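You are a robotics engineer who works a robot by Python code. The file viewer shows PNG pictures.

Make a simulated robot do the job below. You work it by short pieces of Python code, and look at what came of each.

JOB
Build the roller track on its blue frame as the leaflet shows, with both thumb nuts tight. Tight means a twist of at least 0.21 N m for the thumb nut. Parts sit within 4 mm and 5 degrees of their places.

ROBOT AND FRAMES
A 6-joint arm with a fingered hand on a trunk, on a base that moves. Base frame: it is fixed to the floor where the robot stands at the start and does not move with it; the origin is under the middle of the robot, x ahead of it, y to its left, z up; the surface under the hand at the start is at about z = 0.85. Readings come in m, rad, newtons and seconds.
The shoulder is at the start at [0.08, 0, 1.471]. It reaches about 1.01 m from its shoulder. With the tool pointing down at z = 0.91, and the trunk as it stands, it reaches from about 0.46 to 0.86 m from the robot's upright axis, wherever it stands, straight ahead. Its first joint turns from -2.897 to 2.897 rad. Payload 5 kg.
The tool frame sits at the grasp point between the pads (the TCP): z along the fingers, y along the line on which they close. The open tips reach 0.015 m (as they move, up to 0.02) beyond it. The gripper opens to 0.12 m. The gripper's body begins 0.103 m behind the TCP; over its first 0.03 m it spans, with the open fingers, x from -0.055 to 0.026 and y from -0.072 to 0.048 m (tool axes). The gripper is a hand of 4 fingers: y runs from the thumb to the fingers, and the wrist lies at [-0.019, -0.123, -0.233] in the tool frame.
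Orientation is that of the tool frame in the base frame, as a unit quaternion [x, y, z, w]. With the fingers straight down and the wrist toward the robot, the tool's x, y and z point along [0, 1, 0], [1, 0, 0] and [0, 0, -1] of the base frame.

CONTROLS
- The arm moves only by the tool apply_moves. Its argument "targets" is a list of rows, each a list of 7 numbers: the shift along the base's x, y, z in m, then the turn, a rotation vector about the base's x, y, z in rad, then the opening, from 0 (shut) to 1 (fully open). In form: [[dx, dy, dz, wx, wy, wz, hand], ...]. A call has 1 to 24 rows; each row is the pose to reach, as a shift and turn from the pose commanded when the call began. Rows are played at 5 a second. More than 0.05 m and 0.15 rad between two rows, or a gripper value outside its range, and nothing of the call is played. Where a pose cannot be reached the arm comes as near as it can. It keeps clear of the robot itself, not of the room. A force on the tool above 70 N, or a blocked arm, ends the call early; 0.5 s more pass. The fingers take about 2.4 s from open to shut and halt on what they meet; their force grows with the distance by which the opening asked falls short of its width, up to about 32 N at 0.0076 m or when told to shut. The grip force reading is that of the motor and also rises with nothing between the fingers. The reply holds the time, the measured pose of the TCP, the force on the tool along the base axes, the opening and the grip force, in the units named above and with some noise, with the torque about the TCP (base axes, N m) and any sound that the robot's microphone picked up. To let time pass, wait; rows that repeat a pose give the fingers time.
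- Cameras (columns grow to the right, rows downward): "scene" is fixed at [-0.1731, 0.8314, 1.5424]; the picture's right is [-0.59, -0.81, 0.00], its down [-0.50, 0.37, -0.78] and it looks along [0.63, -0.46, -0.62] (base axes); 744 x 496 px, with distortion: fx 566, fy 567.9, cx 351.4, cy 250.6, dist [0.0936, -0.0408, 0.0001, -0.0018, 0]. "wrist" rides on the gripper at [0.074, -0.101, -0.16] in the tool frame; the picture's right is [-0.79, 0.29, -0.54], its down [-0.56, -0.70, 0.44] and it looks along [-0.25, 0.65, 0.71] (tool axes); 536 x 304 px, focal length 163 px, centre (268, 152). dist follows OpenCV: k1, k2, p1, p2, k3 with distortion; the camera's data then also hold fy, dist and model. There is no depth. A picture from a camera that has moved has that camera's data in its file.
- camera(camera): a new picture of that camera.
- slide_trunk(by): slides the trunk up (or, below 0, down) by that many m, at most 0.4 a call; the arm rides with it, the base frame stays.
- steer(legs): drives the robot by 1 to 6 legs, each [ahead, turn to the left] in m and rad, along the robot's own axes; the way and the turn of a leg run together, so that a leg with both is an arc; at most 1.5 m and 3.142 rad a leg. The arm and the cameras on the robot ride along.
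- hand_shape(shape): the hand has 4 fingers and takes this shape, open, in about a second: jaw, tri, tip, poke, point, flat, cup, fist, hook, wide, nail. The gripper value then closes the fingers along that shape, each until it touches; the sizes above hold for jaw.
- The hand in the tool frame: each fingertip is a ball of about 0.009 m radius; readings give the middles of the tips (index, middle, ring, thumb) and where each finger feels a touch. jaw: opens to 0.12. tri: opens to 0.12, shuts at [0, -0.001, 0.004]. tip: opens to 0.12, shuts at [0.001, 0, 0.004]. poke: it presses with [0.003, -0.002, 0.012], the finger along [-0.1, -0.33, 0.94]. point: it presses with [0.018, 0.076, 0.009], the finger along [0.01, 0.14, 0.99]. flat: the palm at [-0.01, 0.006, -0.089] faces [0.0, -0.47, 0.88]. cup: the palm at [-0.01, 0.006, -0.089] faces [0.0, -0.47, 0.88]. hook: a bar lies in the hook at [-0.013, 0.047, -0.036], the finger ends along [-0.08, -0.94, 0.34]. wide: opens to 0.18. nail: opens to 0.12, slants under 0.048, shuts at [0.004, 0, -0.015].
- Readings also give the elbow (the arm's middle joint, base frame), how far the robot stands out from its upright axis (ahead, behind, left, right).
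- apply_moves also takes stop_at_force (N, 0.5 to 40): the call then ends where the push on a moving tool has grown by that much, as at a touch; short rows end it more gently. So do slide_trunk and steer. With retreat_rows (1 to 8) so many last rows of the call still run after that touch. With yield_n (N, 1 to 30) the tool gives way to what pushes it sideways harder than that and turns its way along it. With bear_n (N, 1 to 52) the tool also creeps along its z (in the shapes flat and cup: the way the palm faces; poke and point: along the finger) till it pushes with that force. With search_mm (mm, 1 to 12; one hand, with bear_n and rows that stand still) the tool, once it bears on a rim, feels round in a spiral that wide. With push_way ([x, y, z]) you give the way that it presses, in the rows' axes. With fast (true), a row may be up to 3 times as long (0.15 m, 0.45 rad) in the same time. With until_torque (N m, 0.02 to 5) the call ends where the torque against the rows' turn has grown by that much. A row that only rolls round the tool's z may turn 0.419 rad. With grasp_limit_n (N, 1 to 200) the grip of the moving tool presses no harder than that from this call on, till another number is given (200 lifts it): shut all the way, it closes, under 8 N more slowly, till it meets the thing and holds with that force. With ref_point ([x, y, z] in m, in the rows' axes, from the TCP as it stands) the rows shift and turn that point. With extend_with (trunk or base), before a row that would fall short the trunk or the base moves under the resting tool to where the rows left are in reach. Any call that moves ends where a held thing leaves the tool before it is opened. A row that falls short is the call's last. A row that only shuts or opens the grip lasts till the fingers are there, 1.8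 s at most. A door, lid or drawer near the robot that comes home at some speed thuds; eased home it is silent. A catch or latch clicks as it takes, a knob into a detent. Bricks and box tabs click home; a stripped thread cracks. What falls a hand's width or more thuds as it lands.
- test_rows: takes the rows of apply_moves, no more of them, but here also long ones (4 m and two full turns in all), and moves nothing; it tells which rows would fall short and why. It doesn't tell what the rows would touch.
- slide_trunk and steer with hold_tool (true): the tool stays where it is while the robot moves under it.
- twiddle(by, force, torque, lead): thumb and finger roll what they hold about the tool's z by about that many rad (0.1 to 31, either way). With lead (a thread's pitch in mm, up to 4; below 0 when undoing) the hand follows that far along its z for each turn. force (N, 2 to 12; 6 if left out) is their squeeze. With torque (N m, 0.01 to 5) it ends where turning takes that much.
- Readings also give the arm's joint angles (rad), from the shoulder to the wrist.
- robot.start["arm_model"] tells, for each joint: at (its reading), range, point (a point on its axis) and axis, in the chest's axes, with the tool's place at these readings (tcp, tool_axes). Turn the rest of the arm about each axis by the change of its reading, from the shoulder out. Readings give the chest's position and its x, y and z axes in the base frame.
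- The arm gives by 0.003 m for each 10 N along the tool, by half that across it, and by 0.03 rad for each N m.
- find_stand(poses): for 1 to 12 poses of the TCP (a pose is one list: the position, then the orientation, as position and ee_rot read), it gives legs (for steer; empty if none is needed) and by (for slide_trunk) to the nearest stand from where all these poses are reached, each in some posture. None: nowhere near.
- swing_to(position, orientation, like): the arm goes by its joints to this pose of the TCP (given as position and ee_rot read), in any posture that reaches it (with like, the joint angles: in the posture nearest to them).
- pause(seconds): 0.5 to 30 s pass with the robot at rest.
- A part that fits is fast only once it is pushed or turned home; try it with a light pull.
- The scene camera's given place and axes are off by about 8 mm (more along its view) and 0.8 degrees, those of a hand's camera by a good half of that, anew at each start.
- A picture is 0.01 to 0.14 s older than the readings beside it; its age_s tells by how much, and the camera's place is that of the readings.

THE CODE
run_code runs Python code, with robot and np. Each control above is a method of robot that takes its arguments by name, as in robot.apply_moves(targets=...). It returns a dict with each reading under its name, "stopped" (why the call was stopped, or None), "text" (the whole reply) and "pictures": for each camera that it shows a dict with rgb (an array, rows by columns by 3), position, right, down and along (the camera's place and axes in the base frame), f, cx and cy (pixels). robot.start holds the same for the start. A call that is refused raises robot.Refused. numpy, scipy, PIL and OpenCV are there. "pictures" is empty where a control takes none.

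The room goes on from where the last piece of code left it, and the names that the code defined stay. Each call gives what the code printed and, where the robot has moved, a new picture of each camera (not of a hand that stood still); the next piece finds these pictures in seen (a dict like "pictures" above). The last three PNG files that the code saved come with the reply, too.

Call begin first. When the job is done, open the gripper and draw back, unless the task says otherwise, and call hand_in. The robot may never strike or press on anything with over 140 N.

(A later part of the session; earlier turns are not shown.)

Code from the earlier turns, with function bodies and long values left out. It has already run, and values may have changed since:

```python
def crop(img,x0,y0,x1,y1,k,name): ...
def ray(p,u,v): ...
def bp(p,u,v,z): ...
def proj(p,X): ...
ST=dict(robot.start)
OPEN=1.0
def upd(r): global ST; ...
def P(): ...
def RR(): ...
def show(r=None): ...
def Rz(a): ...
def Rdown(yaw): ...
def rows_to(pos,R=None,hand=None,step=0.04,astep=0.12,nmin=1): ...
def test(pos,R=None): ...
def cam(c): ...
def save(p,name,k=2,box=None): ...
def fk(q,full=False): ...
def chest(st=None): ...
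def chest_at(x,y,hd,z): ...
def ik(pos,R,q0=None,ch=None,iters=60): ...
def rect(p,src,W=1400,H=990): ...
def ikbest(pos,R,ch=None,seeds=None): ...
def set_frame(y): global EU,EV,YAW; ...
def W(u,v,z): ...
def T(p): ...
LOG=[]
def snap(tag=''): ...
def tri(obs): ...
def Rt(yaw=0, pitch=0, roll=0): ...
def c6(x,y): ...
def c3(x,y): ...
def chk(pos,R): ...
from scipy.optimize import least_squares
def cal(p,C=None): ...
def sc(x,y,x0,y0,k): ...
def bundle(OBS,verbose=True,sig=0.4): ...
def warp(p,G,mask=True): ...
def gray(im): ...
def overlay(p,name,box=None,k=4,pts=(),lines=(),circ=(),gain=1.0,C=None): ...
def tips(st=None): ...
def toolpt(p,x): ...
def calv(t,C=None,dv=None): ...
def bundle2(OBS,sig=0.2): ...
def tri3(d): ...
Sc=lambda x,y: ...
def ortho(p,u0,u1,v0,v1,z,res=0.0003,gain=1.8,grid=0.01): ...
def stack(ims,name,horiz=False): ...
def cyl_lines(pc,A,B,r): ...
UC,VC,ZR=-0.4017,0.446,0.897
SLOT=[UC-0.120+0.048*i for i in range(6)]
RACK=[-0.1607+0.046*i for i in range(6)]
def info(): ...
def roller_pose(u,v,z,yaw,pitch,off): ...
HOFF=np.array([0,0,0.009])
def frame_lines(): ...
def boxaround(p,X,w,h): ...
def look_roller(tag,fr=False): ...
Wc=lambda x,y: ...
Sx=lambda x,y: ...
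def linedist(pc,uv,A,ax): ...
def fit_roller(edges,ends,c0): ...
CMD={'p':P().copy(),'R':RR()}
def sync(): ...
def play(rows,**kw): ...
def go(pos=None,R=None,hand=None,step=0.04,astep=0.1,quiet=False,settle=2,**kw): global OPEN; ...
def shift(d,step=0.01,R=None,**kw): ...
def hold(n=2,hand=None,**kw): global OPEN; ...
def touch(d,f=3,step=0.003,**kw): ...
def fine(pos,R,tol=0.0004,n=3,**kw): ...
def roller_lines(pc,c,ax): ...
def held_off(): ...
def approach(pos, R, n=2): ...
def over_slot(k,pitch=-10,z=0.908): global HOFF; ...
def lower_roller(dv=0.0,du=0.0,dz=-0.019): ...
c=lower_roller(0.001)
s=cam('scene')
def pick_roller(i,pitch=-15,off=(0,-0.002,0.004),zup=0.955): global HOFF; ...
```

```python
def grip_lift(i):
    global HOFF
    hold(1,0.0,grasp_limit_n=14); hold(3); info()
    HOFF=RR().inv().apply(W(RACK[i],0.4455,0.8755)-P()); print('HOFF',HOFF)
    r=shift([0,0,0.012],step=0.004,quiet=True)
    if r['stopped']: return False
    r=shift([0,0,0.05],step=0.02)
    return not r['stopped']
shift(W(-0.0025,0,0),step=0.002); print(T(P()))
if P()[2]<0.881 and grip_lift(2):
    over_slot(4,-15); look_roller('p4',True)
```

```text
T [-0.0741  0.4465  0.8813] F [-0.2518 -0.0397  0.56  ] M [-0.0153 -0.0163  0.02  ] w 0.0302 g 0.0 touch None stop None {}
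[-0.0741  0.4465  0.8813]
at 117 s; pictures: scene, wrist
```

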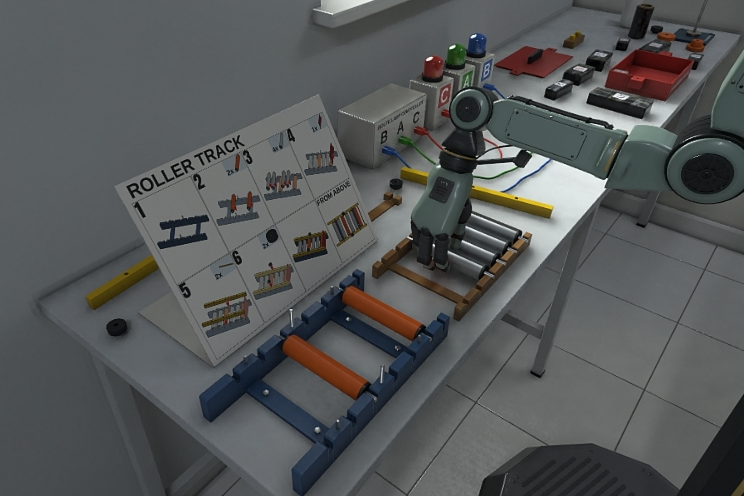

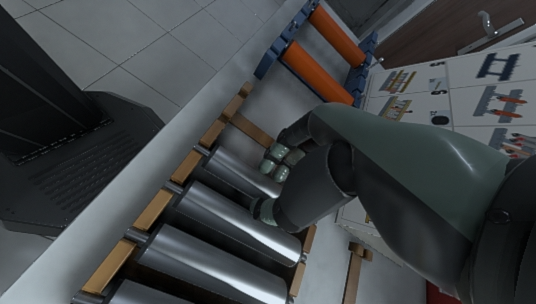

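```python
touch([0,0,-0.003],3,0.001); hold(2); info()
if grip_lift(2):
    over_slot(4,-15); look_roller('p4',True)
```

```text
T [-0.0746  0.448   0.8782] F [0.2123 0.1871 0.69  ] M [-0.0086 -0.0287 -0.01  ] w 0.032 g 0.0 touch [None, None, None, [0.0021, -0.0238, 0.0058]] stop None {}
T [-0.0746  0.448   0.8782] F [-1.0126  0.1036  0.45  ] M [0.0124 0.0067 0.    ] w 0.0244 g 14.0 touch [[0.0122, 0.0138, 0.0067], [-0.0122, 0.0138, 0.0057], None, [0.0009, -0.019, 0.005]] stop None {}
HOFF [ 0.0025 -0.005   0.0041]
T [-0.0735  0.4471  0.9389] F [ 0.1602 -0.1626 -1.45  ] M [-0.001   0.0316 -0.02  ] w 0.0242 g 13.5 touch [[0.0118, 0.0136, 0.0057], [-0.0118, 0.014, 0.0051], None, [0.0002, -0.0179, 0.0054]] stop None {}
HOFF [ 0.0025 -0.002   0.0085]
T [-0.3323  0.4477  0.9156] F [ 0.1093 -0.0534 -1.72  ] M [0.043  0.0393 0.02  ] w 0.0237 g 13.7 touch [[0.0116, 0.0135, 0.0059], [-0.0105, 0.0142, 0.0056], None, [-0.001, -0.0172, 0.005]] stop None {}
roller [-0.3282  0.4453  0.9079] [-0.0051 -0.9999 -0.0087]
at 133 s; pictures: scene, wrist, a.png, b.png
```

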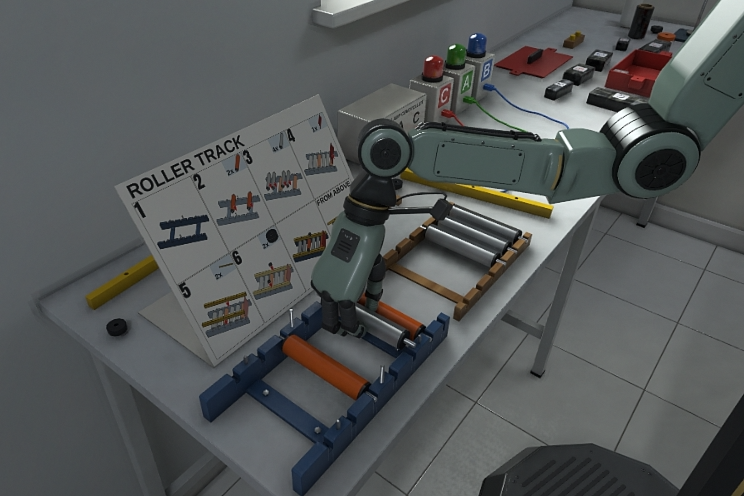

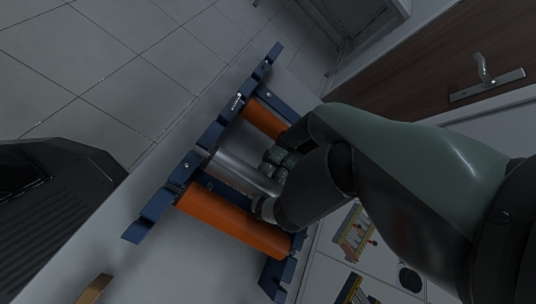

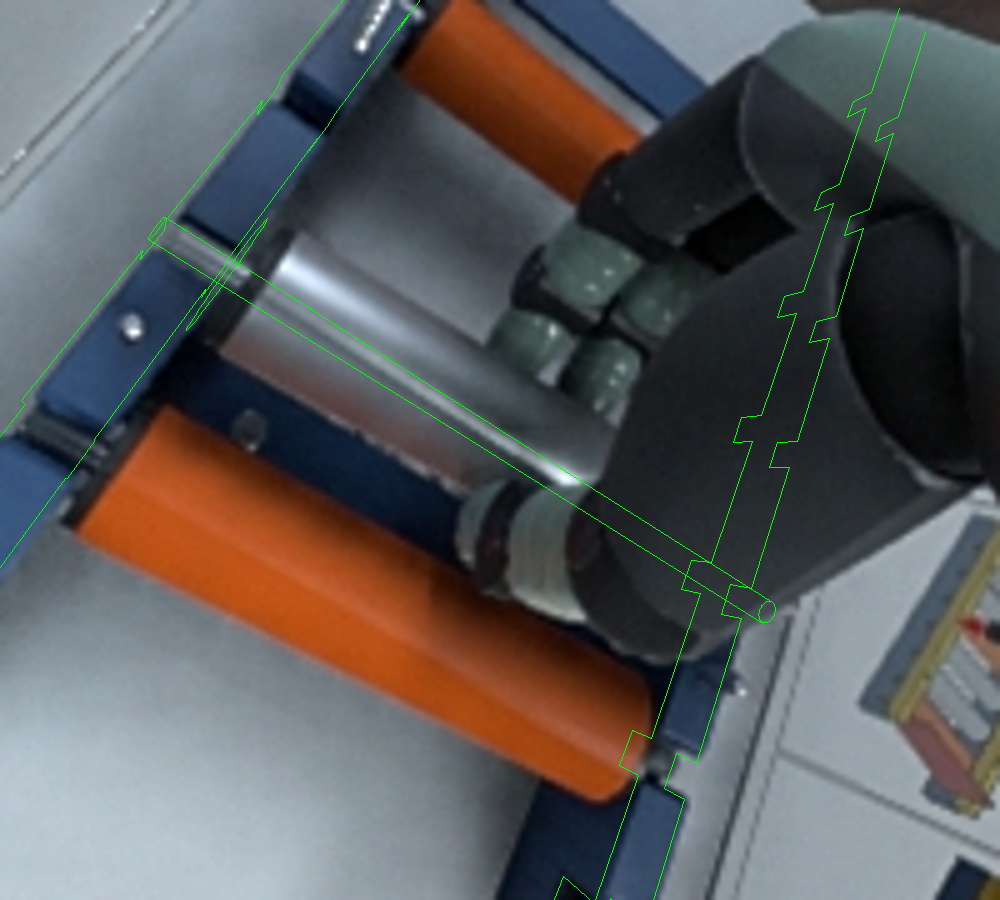

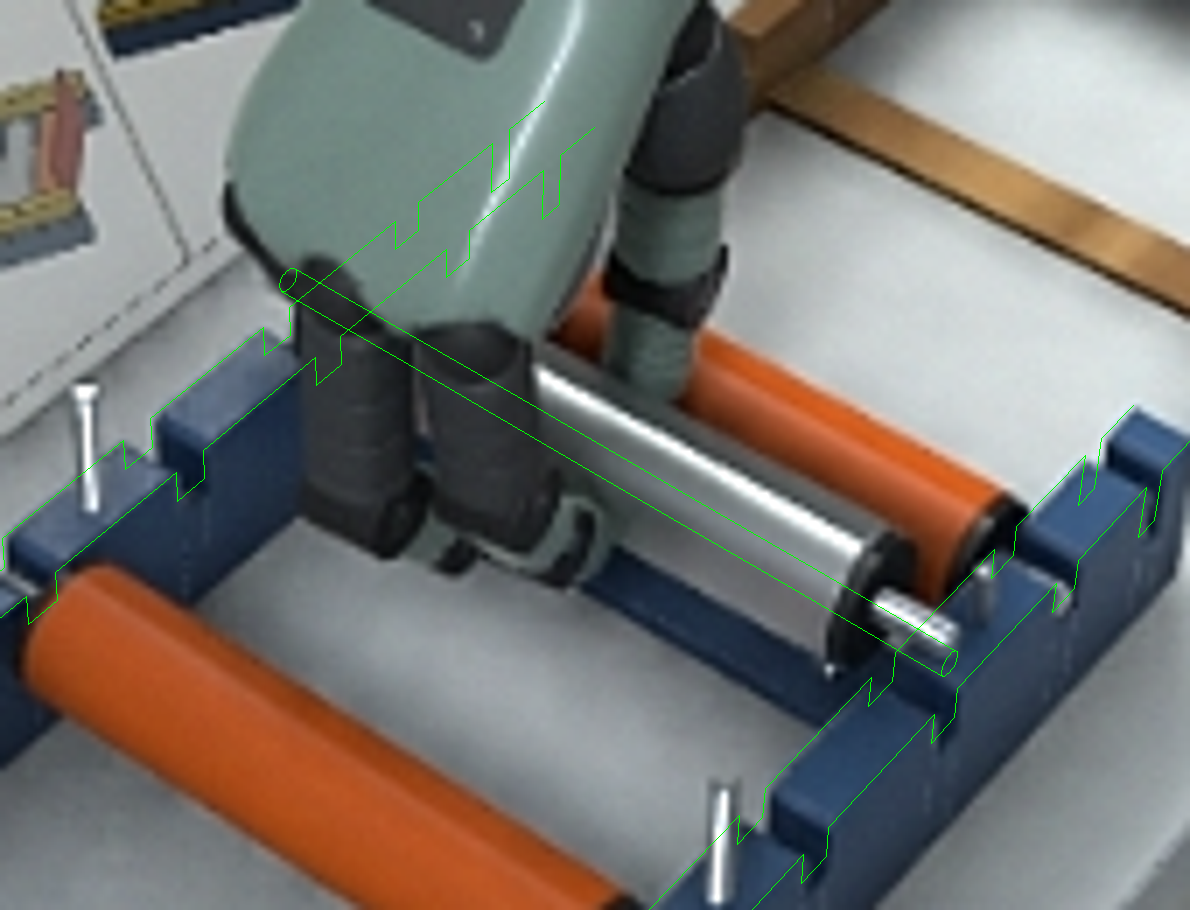

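```python
HOFF[2]=0.0055
c=lower_roller(0.0005,-0.0007,-0.022)
if c[2]<0.8945:
    hold(1,0.255); hold(2); info(); r=shift([0,0,0.07],step=0.012)
p=snap('rel4'); s=cam('scene'); overlay(s,'b.png',(260,270,460,430),6,gain=1.6)
```

```text
T [-0.3344  0.4499  0.8924] F [-0.3646 -0.173  -1.63  ] M [-0.0277 -0.023   0.01  ] w 0.0237 g 13.9 touch [[0.0105, 0.0139, 0.0058], [-0.0104, 0.0139, 0.0051], None, [0.0011, -0.0164, 0.0054]] stop None {}
roller [-0.331   0.4474  0.8876]
T [-0.3342  0.4487  0.8943] F [0.2046 0.2312 0.02  ] M [ 0.0029  0.0096 -0.01  ] w 0.0309 g 0.1 touch [None, None, None, [0.0, -0.016, 0.0045]] stop None {}
T [-0.333   0.4501  0.9637] F [-0.4729 -0.1512 -0.36  ] M [ 0.0135 -0.0249  0.01  ] w 0.0299 g 0.0 touch None stop None {}
at 141 s; pictures: scene, wrist, b.png
```

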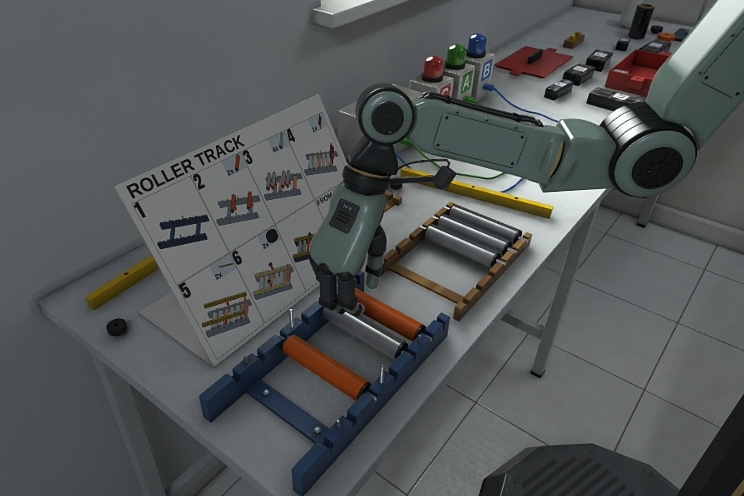

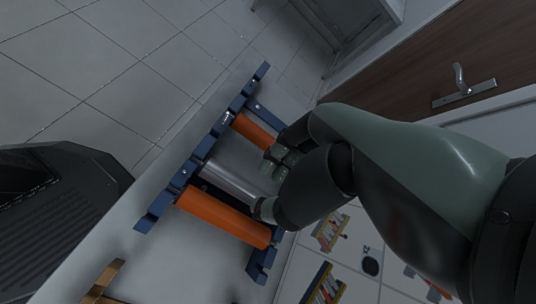

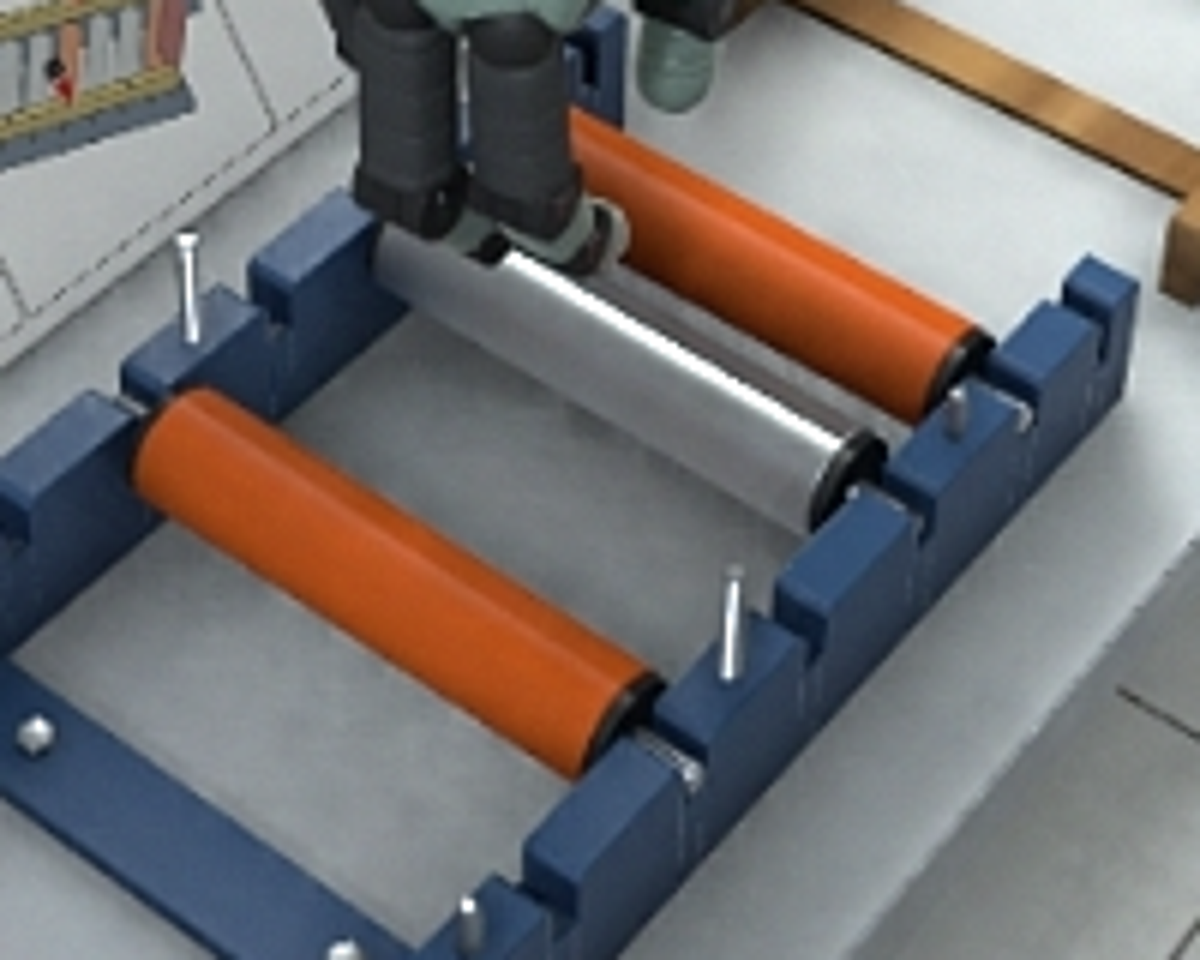

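```python
for k in (0,1):
    for pt in (-15,-10,-5):
        pos,R=roller_pose(SLOT[k],VC,0.888,90,pt,np.array([0,-0.002,0.006])); print(k,pt,chk(pos,R))
def pick_roller(i,pitch=-15,off=(0,-0.0042,0.0045),zup=0.95):
    pos,R=roller_pose(RACK[i],0.4455,0.8755,89.5,pitch,np.array(off))
    go(np.r_[pos[:2],zup],R,hand=0.262,quiet=True)
    go(pos+[0,0,0.04],R,step=0.02,quiet=True); hold(2); sync()
    go(pos+[0,0,0.027],R,step=0.007,quiet=True); approach(pos+[0,0,0.027],R)
    go(pos+[0,0,0.010],R,step=0.005,quiet=True,stop_at_force=4); hold(2); sync()
    r=touch(pos-CMD['p'],4,0.002); hold(2); info(); print('left',T(pos-P()))
    if abs((pos-P())[2])>0.003: return False
    return grip_lift(i)
def held_off():
    t=ST.get('touch'); 
    yf=np.mean([x[1] for x in t[:2] if x is not None]); yt=t[3][1]
    return np.array([HOFF[0],(yf+yt)/2,HOFF[2]+0.0015])
if pick_roller(3):
    over_slot(1,-15); look_roller('p1',True)
```

```text
0 -15 (np.float64(0.43), array([-0.2239,  0.2731,  1.2951]), array([-0.4668,  0.4654,  1.1502]))
0 -10 (np.float64(0.61), array([-0.1977,  0.2608,  1.2644]), array([-0.4441,  0.4654,  1.1444]))
0 -5 (np.float64(0.71), array([-0.1775,  0.2523,  1.2452]), array([-0.4221,  0.4654,  1.1366]))
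1 -15 (np.float64(0.8), array([-0.1703,  0.2473,  1.2379]), array([-0.4188,  0.4654,  1.1502]))
1 -10 (np.float64(0.89), array([-0.1518,  0.2394,  1.2233]), array([-0.3961,  0.4654,  1.1444]))
1 -5 (np.float64(0.92), array([-0.1353,  0.2323,  1.2119]), array([-0.3741,  0.4655,  1.1366]))
T [-0.0291  0.4445  0.8794] F [0.2133 0.1555 0.14  ] M [ 0.0192 -0.0057  0.    ] w 0.0305 g 0.1 touch [None, None, None, [0.0005, -0.0191, 0.005]] stop None {}
left [ 0.0012  0.001  -0.0006]
T [-0.0292  0.4445  0.8792] F [0.0839 0.2463 0.    ] M [-0.0143 -0.0479  0.06  ] w 0.0264 g 14.2 touch [[0.011, 0.0142, 0.0054], [-0.011, 0.0139, 0.0065], None, [0.0002, -0.0172, 0.0039]] stop None {}
HOFF [-0.0011 -0.0054  0.0053]
T [-0.0262  0.445   0.9408] F [-0.0697  0.3964 -1.8   ] M [ 0.0277  0.023  -0.02  ] w 0.0243 g 14.0 touch [[0.011, 0.0138, 0.0066], [-0.011, 0.0137, 0.0061], None, [-0.0003, -0.0167, 0.0051]] stop None {}
HOFF [-0.0011 -0.0015  0.0068]
T [-0.4763  0.4444  0.9155] F [ 0.1833 -0.1903 -1.4   ] M [-0.023   0.0277  0.01  ] w 0.0248 g 14.1 touch [[0.0108, 0.0135, 0.0057], [-0.0109, 0.0132, 0.0058], None, [-0.0001, -0.0172, 0.0032]] stop None {}
roller [-0.4731  0.4455  0.9094] [ 0.0037 -1.      0.0001]
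at 169 s; pictures: scene, wrist, a.png, b.png
```

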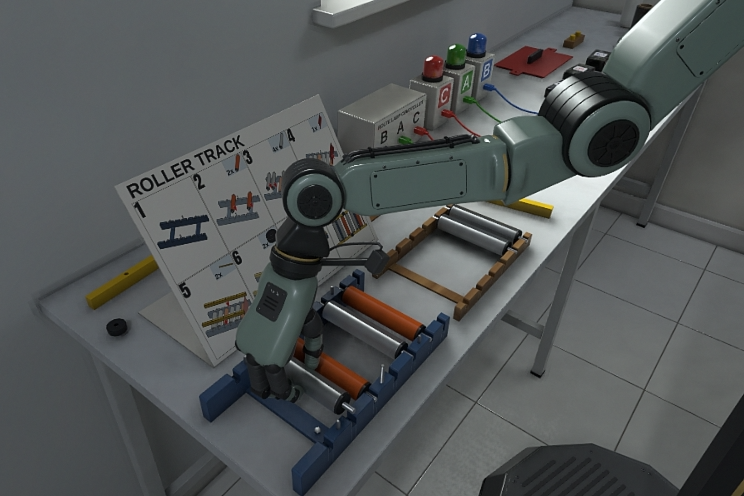

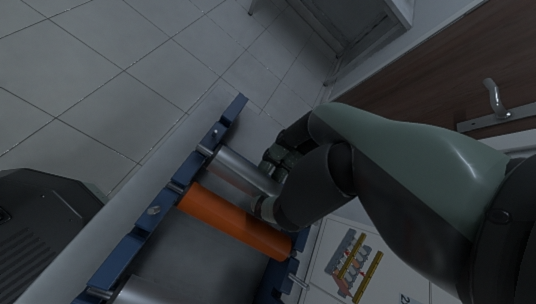

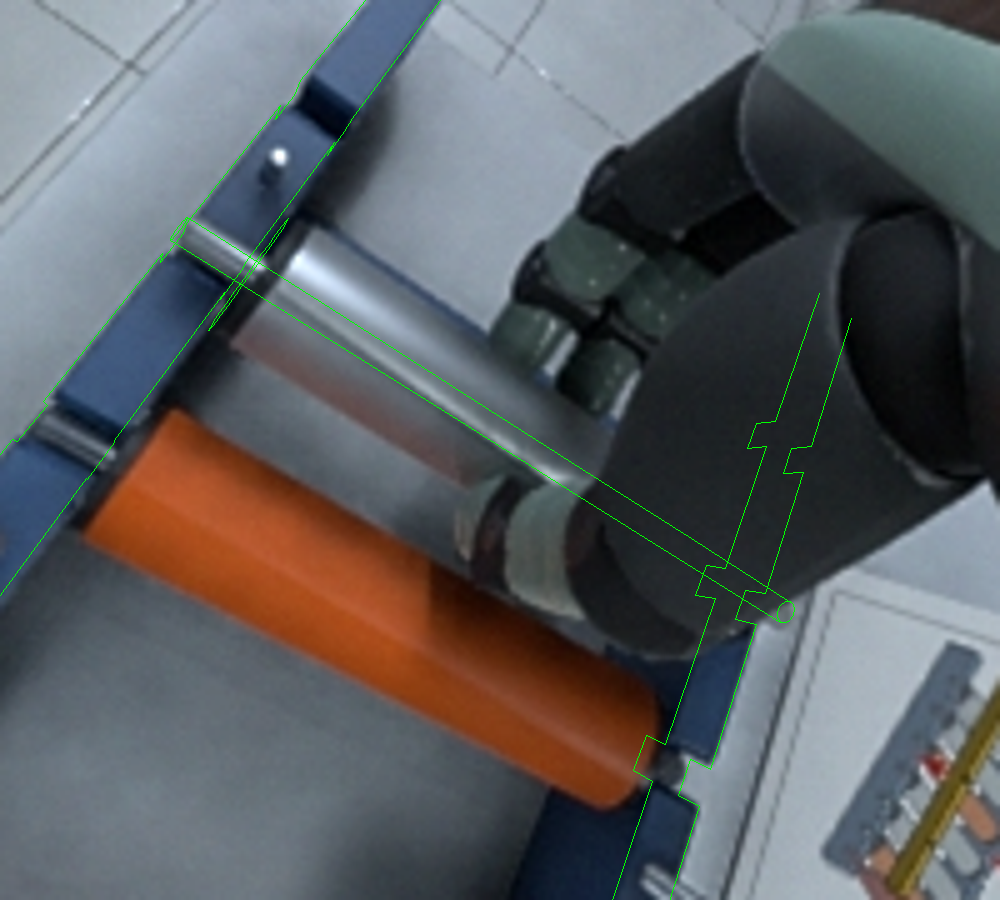

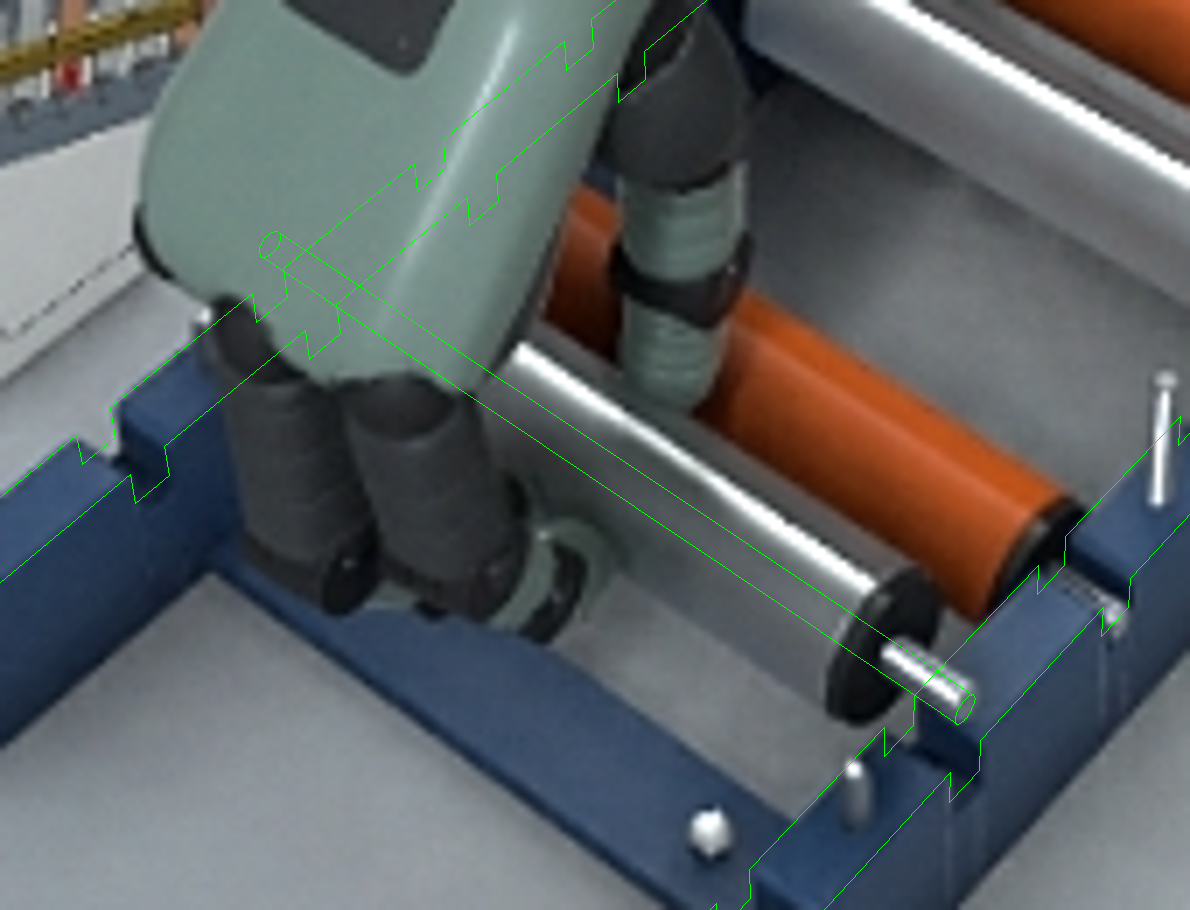

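```python
c=lower_roller(0.0,-0.0003,-0.021)
if c[2]<0.8945:
    hold(1,0.255); hold(2); info(); r=shift([0,0,0.06],step=0.015)
    s=cam('scene'); overlay(s,'c.png',(200,270,460,470),5,gain=1.6)
    if pick_roller(4):
        over_slot(0,-12); look_roller('p0',True)
```

```text
!! stopped in row 11: the force on the tool changed by as much as was asked; the commanded pose now lies on the row's line, as far along as the tool got
T [-0.4766  0.444   0.898 ] F [-1.3031  0.2841 -1.83  ] M [-0.0029 -0.0096  0.02  ] w 0.0245 g 14.1 touch [[0.0115, 0.0135, 0.0063], [-0.0105, 0.0141, 0.0061], None, [-0.0001, -0.0165, 0.0037]] stop None {}
roller [-0.4735  0.445   0.8918]
T [-0.4782  0.4446  0.8996] F [-0.6484 -0.005   0.12  ] M [ 0.022   0.0039 -0.01  ] w 0.0299 g 0.0 touch None stop None {}
T [-0.4781  0.4457  0.9586] F [ 0.023  -0.0277 -0.26  ] M [-0.0057 -0.0192  0.    ] w 0.0314 g 0.0 touch None stop None {}
T [0.0183 0.4448 0.879 ] F [-0.1689 -0.3566  0.45  ] M [-0.0287  0.0086 -0.02  ] w 0.0286 g 0.1 touch [None, None, None, [0.0021, -0.0268, 0.008]] stop None {}
left [-0.0003  0.0007 -0.0002]
T [0.0188 0.4447 0.8787] F [ 0.9496 -0.8048  0.13  ] M [-0.0153 -0.0163 -0.01  ] w 0.0272 g 13.9 touch [[0.0108, 0.0149, 0.0053], [-0.0123, 0.0158, 0.0055], None, [-0.001, -0.0159, 0.0041]] stop None {}
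HOFF [-0.0009 -0.0035  0.0042]
T [0.0184 0.4451 0.9424] F [ 0.3483  0.1883 -1.43  ] M [-0.0316 -0.001   0.02  ] w 0.0267 g 13.8 touch [[0.0118, 0.0153, 0.0057], [-0.0109, 0.0162, 0.0058], None, [-0.0015, -0.0157, 0.0033]] stop None {}
HOFF [-0.0009  0.      0.0057]
T [-0.5233  0.4444  0.9138] F [-0.2539  0.0235 -1.93  ] M [0.0018 0.0412 0.    ] w 0.0257 g 13.8 touch [[0.0112, 0.0148, 0.0056], [-0.0112, 0.0147, 0.0045], None, [-0.0001, -0.0164, 0.0047]] stop None {}
roller [-0.5222  0.4453  0.9082] [-0.0031 -1.     -0.0003]
at 206 s; pictures: scene, wrist, c.png, a.png, b.png
```

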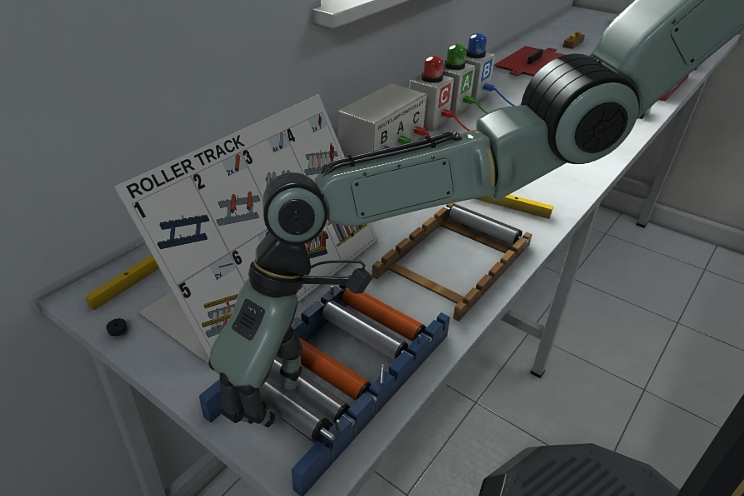

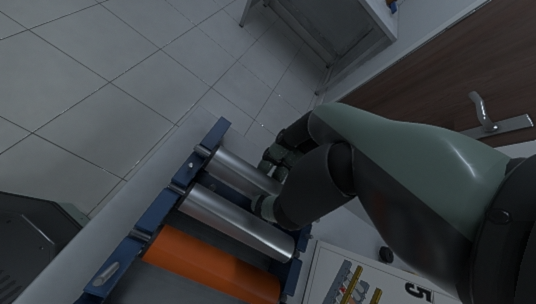

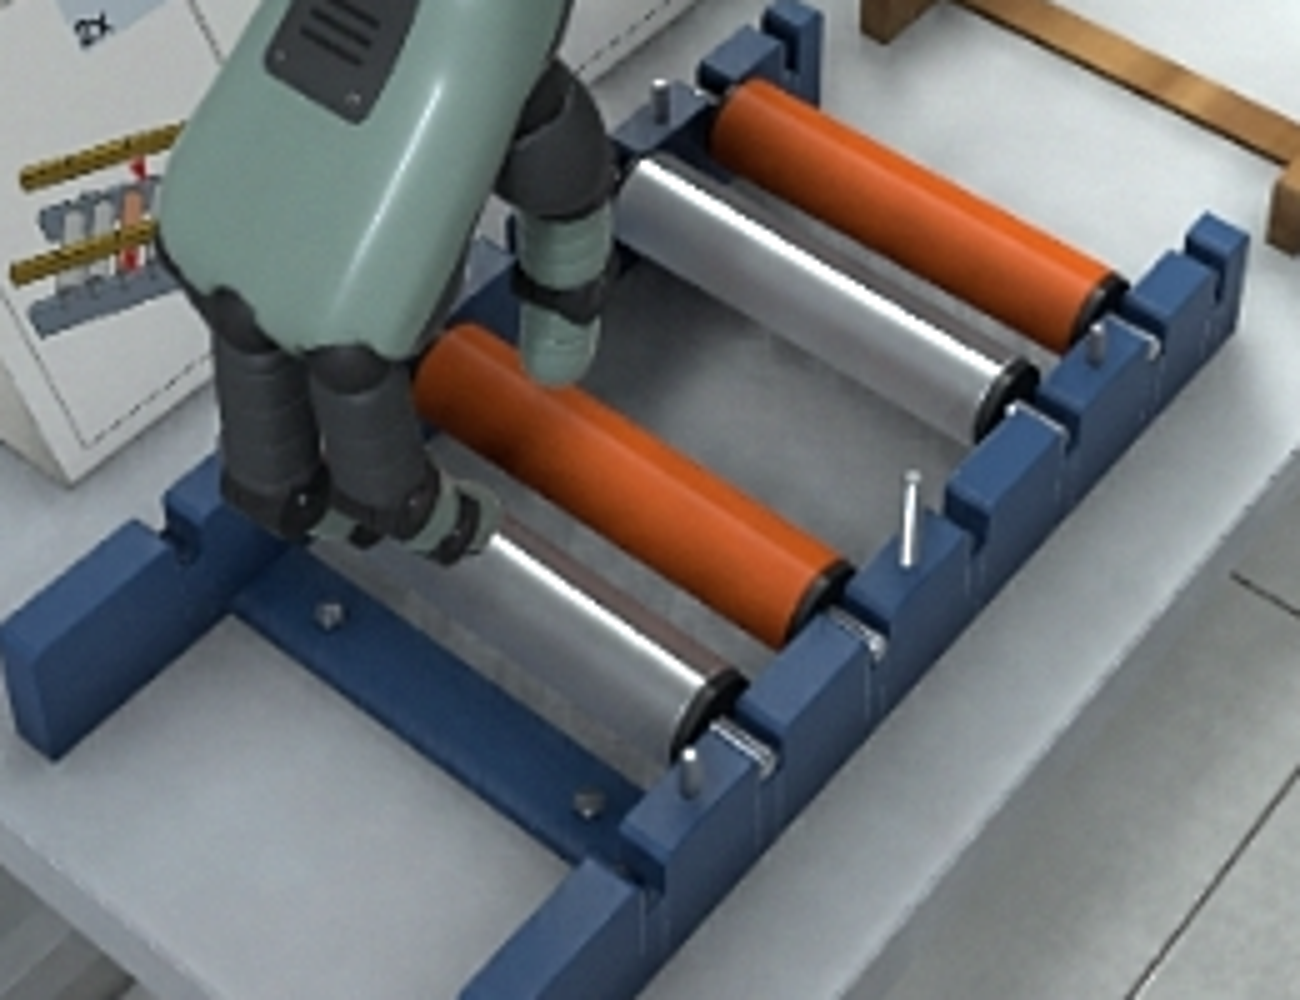

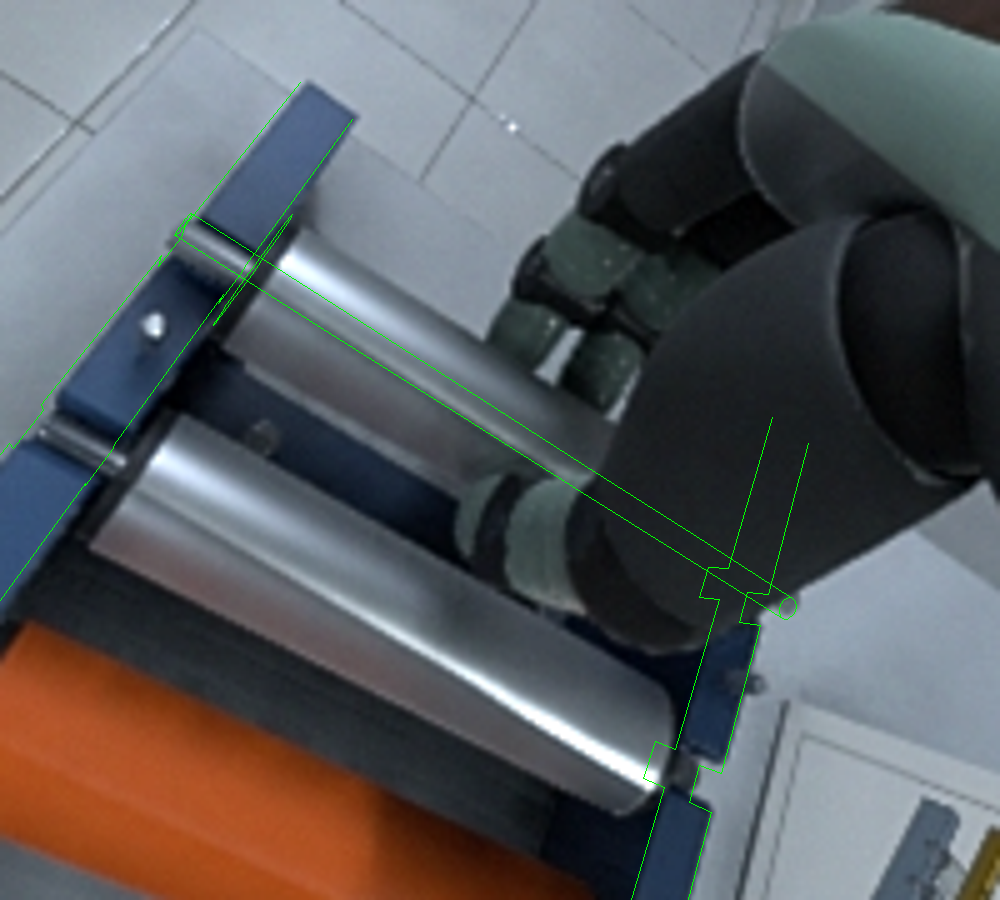

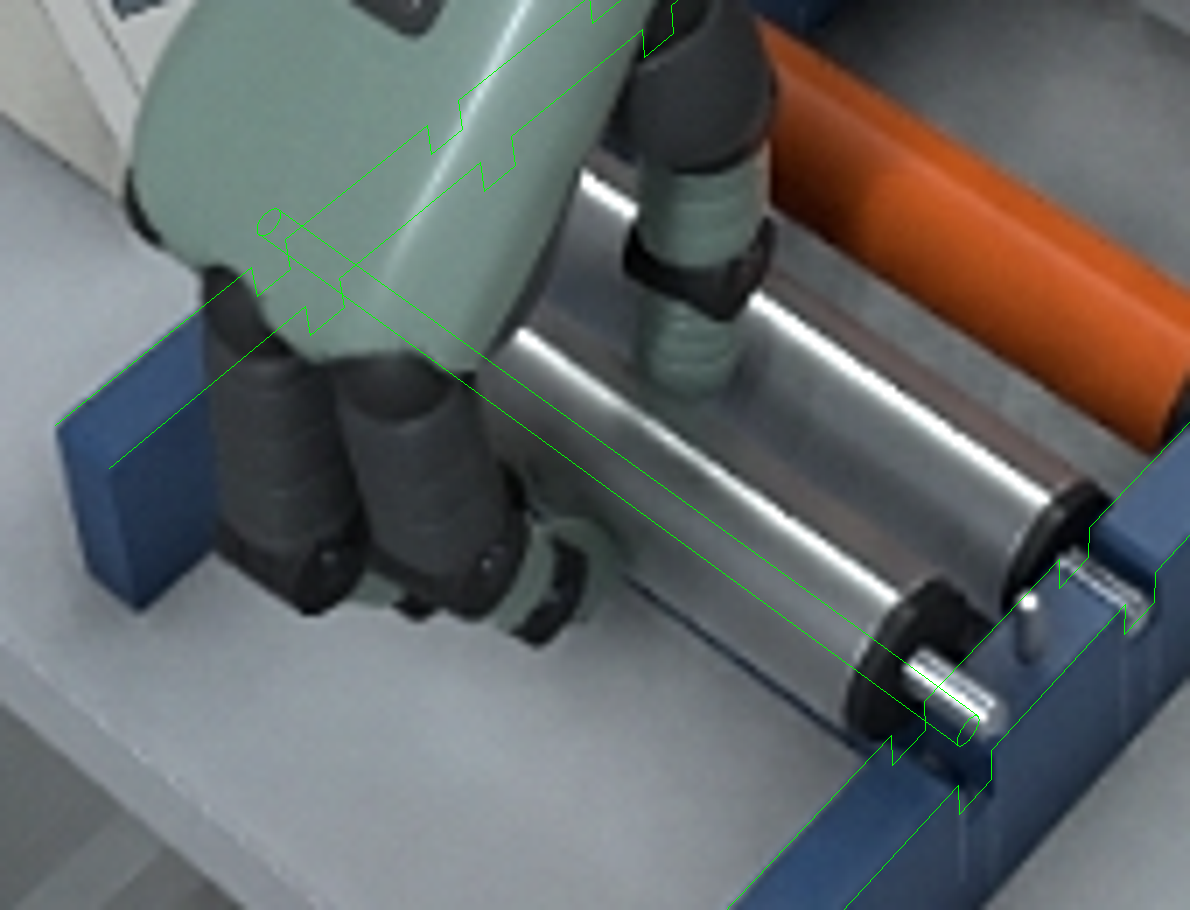

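```python
def fit_roller(edges,ends,c0,rad=0.015):
    def res(x):
        c=W(*x[:3]); ax=W(x[3],-1,x[4]); ax/=np.linalg.norm(ax)
        out=[(linedist(pc,uv,c,ax)-rad)/0.0005 for pc,uv in edges]
        for pc,uv,sg in ends: out+=list((proj(pc,c+sg*0.0925*ax)[0]-uv)/0.4)
        return out
    s_=least_squares(res,np.r_[c0,0,0],x_scale=0.01); x=s_.x
    c=W(*x[:3]); ax=W(x[3],-1,x[4]); ax/=np.linalg.norm(ax)
    print('c',T(c),'near end',T(c+0.0925*ax),'far end',T(c-0.0925*ax),'res',np.round(s_.fun,1)); return c,ax
p=LOG[-1]; s=cam('scene'); c=P()+RR().apply(HOFF); bx=boxaround(s,c,170,130); print(bx)
pw=cal(p); ps=cal(s)
c,ax=fit_roller([(pw,Wc(303,227)),(pw,Wc(482,342)),(pw,Wc(225,345)),(pw,Wc(450,482)),(ps,Sx(630,575)),(ps,Sx(850,730)),(ps,Sx(925,578))],[(pw,Wc(183,230),1),(ps,Sx(990,714),1)],[-0.52,0.445,0.908])
overlay(p,'a.png',(160,100,360,280),5,lines=roller_lines(pw,c,ax),gain=1.8)
overlay(s,'b.png',bx,7,lines=roller_lines(ps,c,ax),gain=1.6)
print(ST['fingertips'])
```

```text
(191, 335, 361, 465)
c [-0.5205  0.4452  0.9086] near end [-0.52    0.3527  0.9103] far end [-0.5211  0.5377  0.9069] res [ 0.6  1.8  0.7  1.8  0.1 -0.7 -1.9 -3.1 -0.2 -4.4  0.1]
[[0.0121, 0.0209, 0.0045], [-0.0107, 0.0227, 0.0034], [-0.0326, -0.0049, -0.0781], [-0.0007, -0.0228, 0.0042]]
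at 206 s; pictures: a.png, b.png
```

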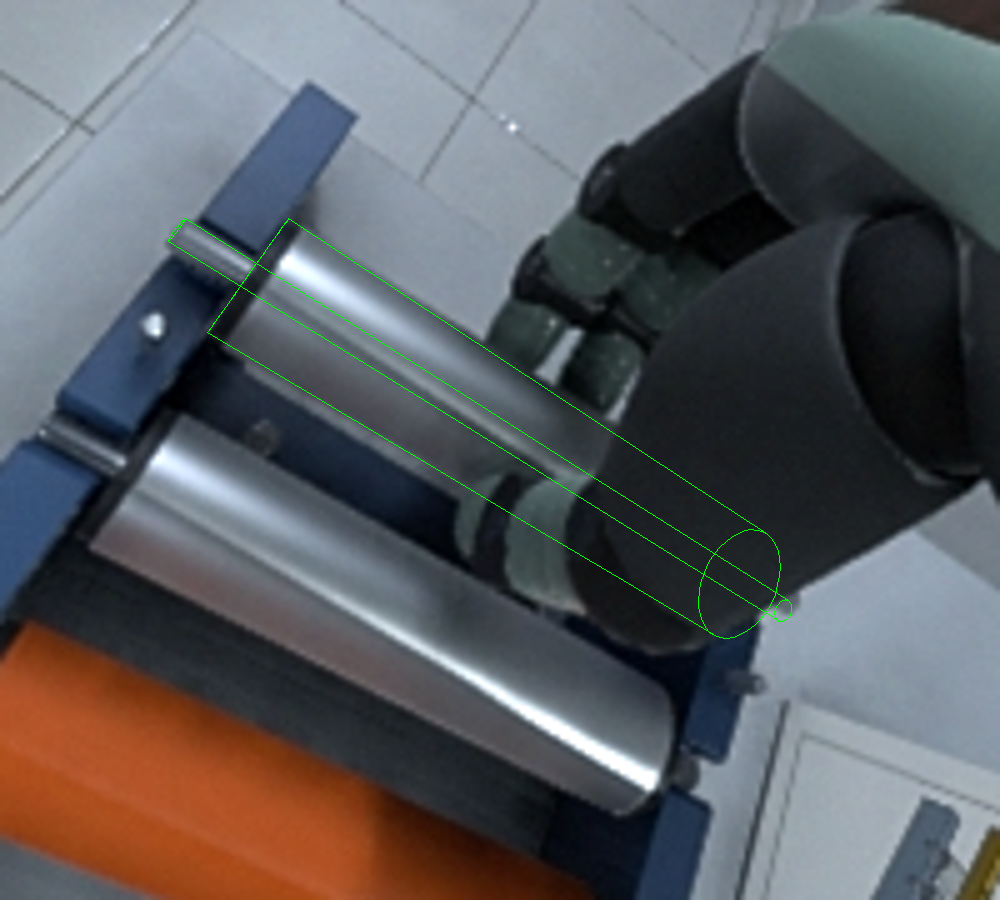

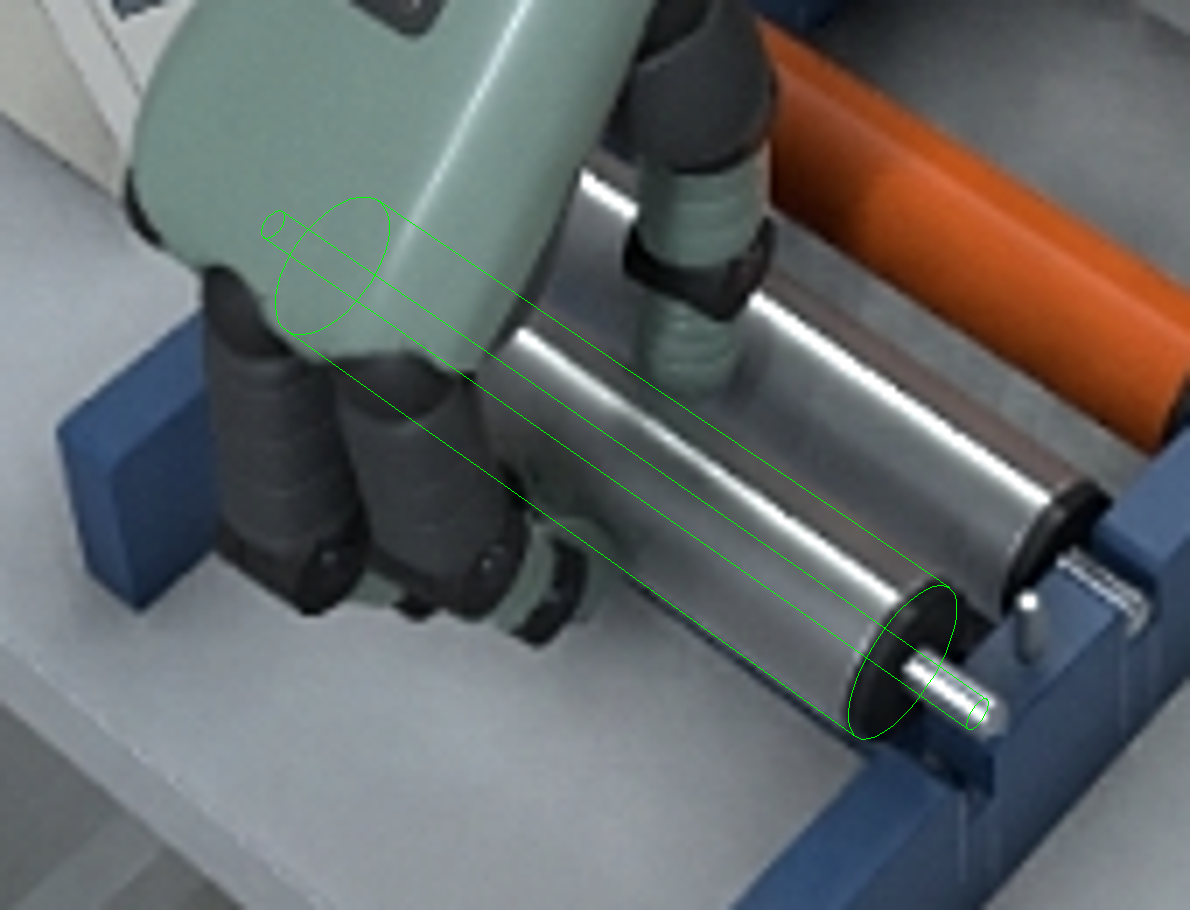

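```python
shift(W(-0.001,0.0005,0),quiet=True)
c=lower_roller(0.0,0,-0.021)
if c[2]<0.8945:
    hold(1,0.26); hold(2); info(); r=shift([0,0,0.06],step=0.015)
    s=cam('scene'); overlay(s,'c.png',(200,270,460,470),5,gain=1.6)
    if pick_roller(5,-15,(0,-0.002,0.0055),0.945):
        over_slot(3,2,0.911); look_roller('p3',True)
```

```text
T [-0.5243  0.4458  0.894 ] F [-0.694  -0.2627 -1.13  ] M [ 0.0355 -0.021  -0.07  ] w 0.0255 g 14.1 touch [[0.011, 0.0153, 0.0057], [-0.0107, 0.0157, 0.0062], None, [0.0001, -0.016, 0.0048]] stop None {}
roller [-0.5231  0.4467  0.8884]
T [-0.5246  0.4458  0.8939] F [-0.4536 -0.2613  0.62  ] M [-0.0124 -0.0067 -0.01  ] w 0.0301 g 0.1 touch [None, None, None, [0.0023, -0.03, 0.0085]] stop None {}
T [-0.5244  0.4454  0.9539] F [0.3648 0.0686 0.08  ] M [0.0239 0.0451 0.01  ] w 0.0307 g 0.0 touch None stop None {}
T [0.0671 0.4449 0.8804] F [-0.7302  0.1759  0.    ] M [-0.0192  0.0057  0.    ] w 0.0311 g 0.0 touch [[0.0108, 0.0162, 0.0061], [-0.0108, 0.0164, 0.0064], None, None] stop None {}
left [-0.0011  0.0007 -0.0001]
T [0.0666 0.4451 0.8803] F [-2.109   0.4513  0.05  ] M [0.0153 0.0163 0.02  ] w 0.0253 g 13.9 touch [[0.0119, 0.0155, 0.0053], [-0.0111, 0.0157, 0.0061], None, [0.0015, -0.0147, 0.0049]] stop None {}
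HOFF [-0.0004 -0.0013  0.0053]
T [0.0675 0.4451 0.9429] F [ 0.4037 -0.256  -1.51  ] M [ 0.0192 -0.0057  0.01  ] w 0.0246 g 13.8 touch [[0.0115, 0.0152, 0.0071], [-0.0106, 0.0168, 0.0057], None, [0.001, -0.0152, 0.0049]] stop None {}
HOFF [-0.0004  0.0004  0.0068]
T [-0.376   0.4469  0.9166] F [ 0.2001  0.076  -1.57  ] M [ 0.0124  0.0067 -0.05  ] w 0.0237 g 14.0 touch [[0.0116, 0.0146, 0.0067], [-0.0125, 0.0151, 0.0071], None, [0.001, -0.0157, 0.0061]] stop None {}
roller [-0.3766  0.4474  0.9098] [ 0.0014 -1.     -0.0013]
at 244 s; pictures: scene, wrist, c.png, a.png, b.png
```

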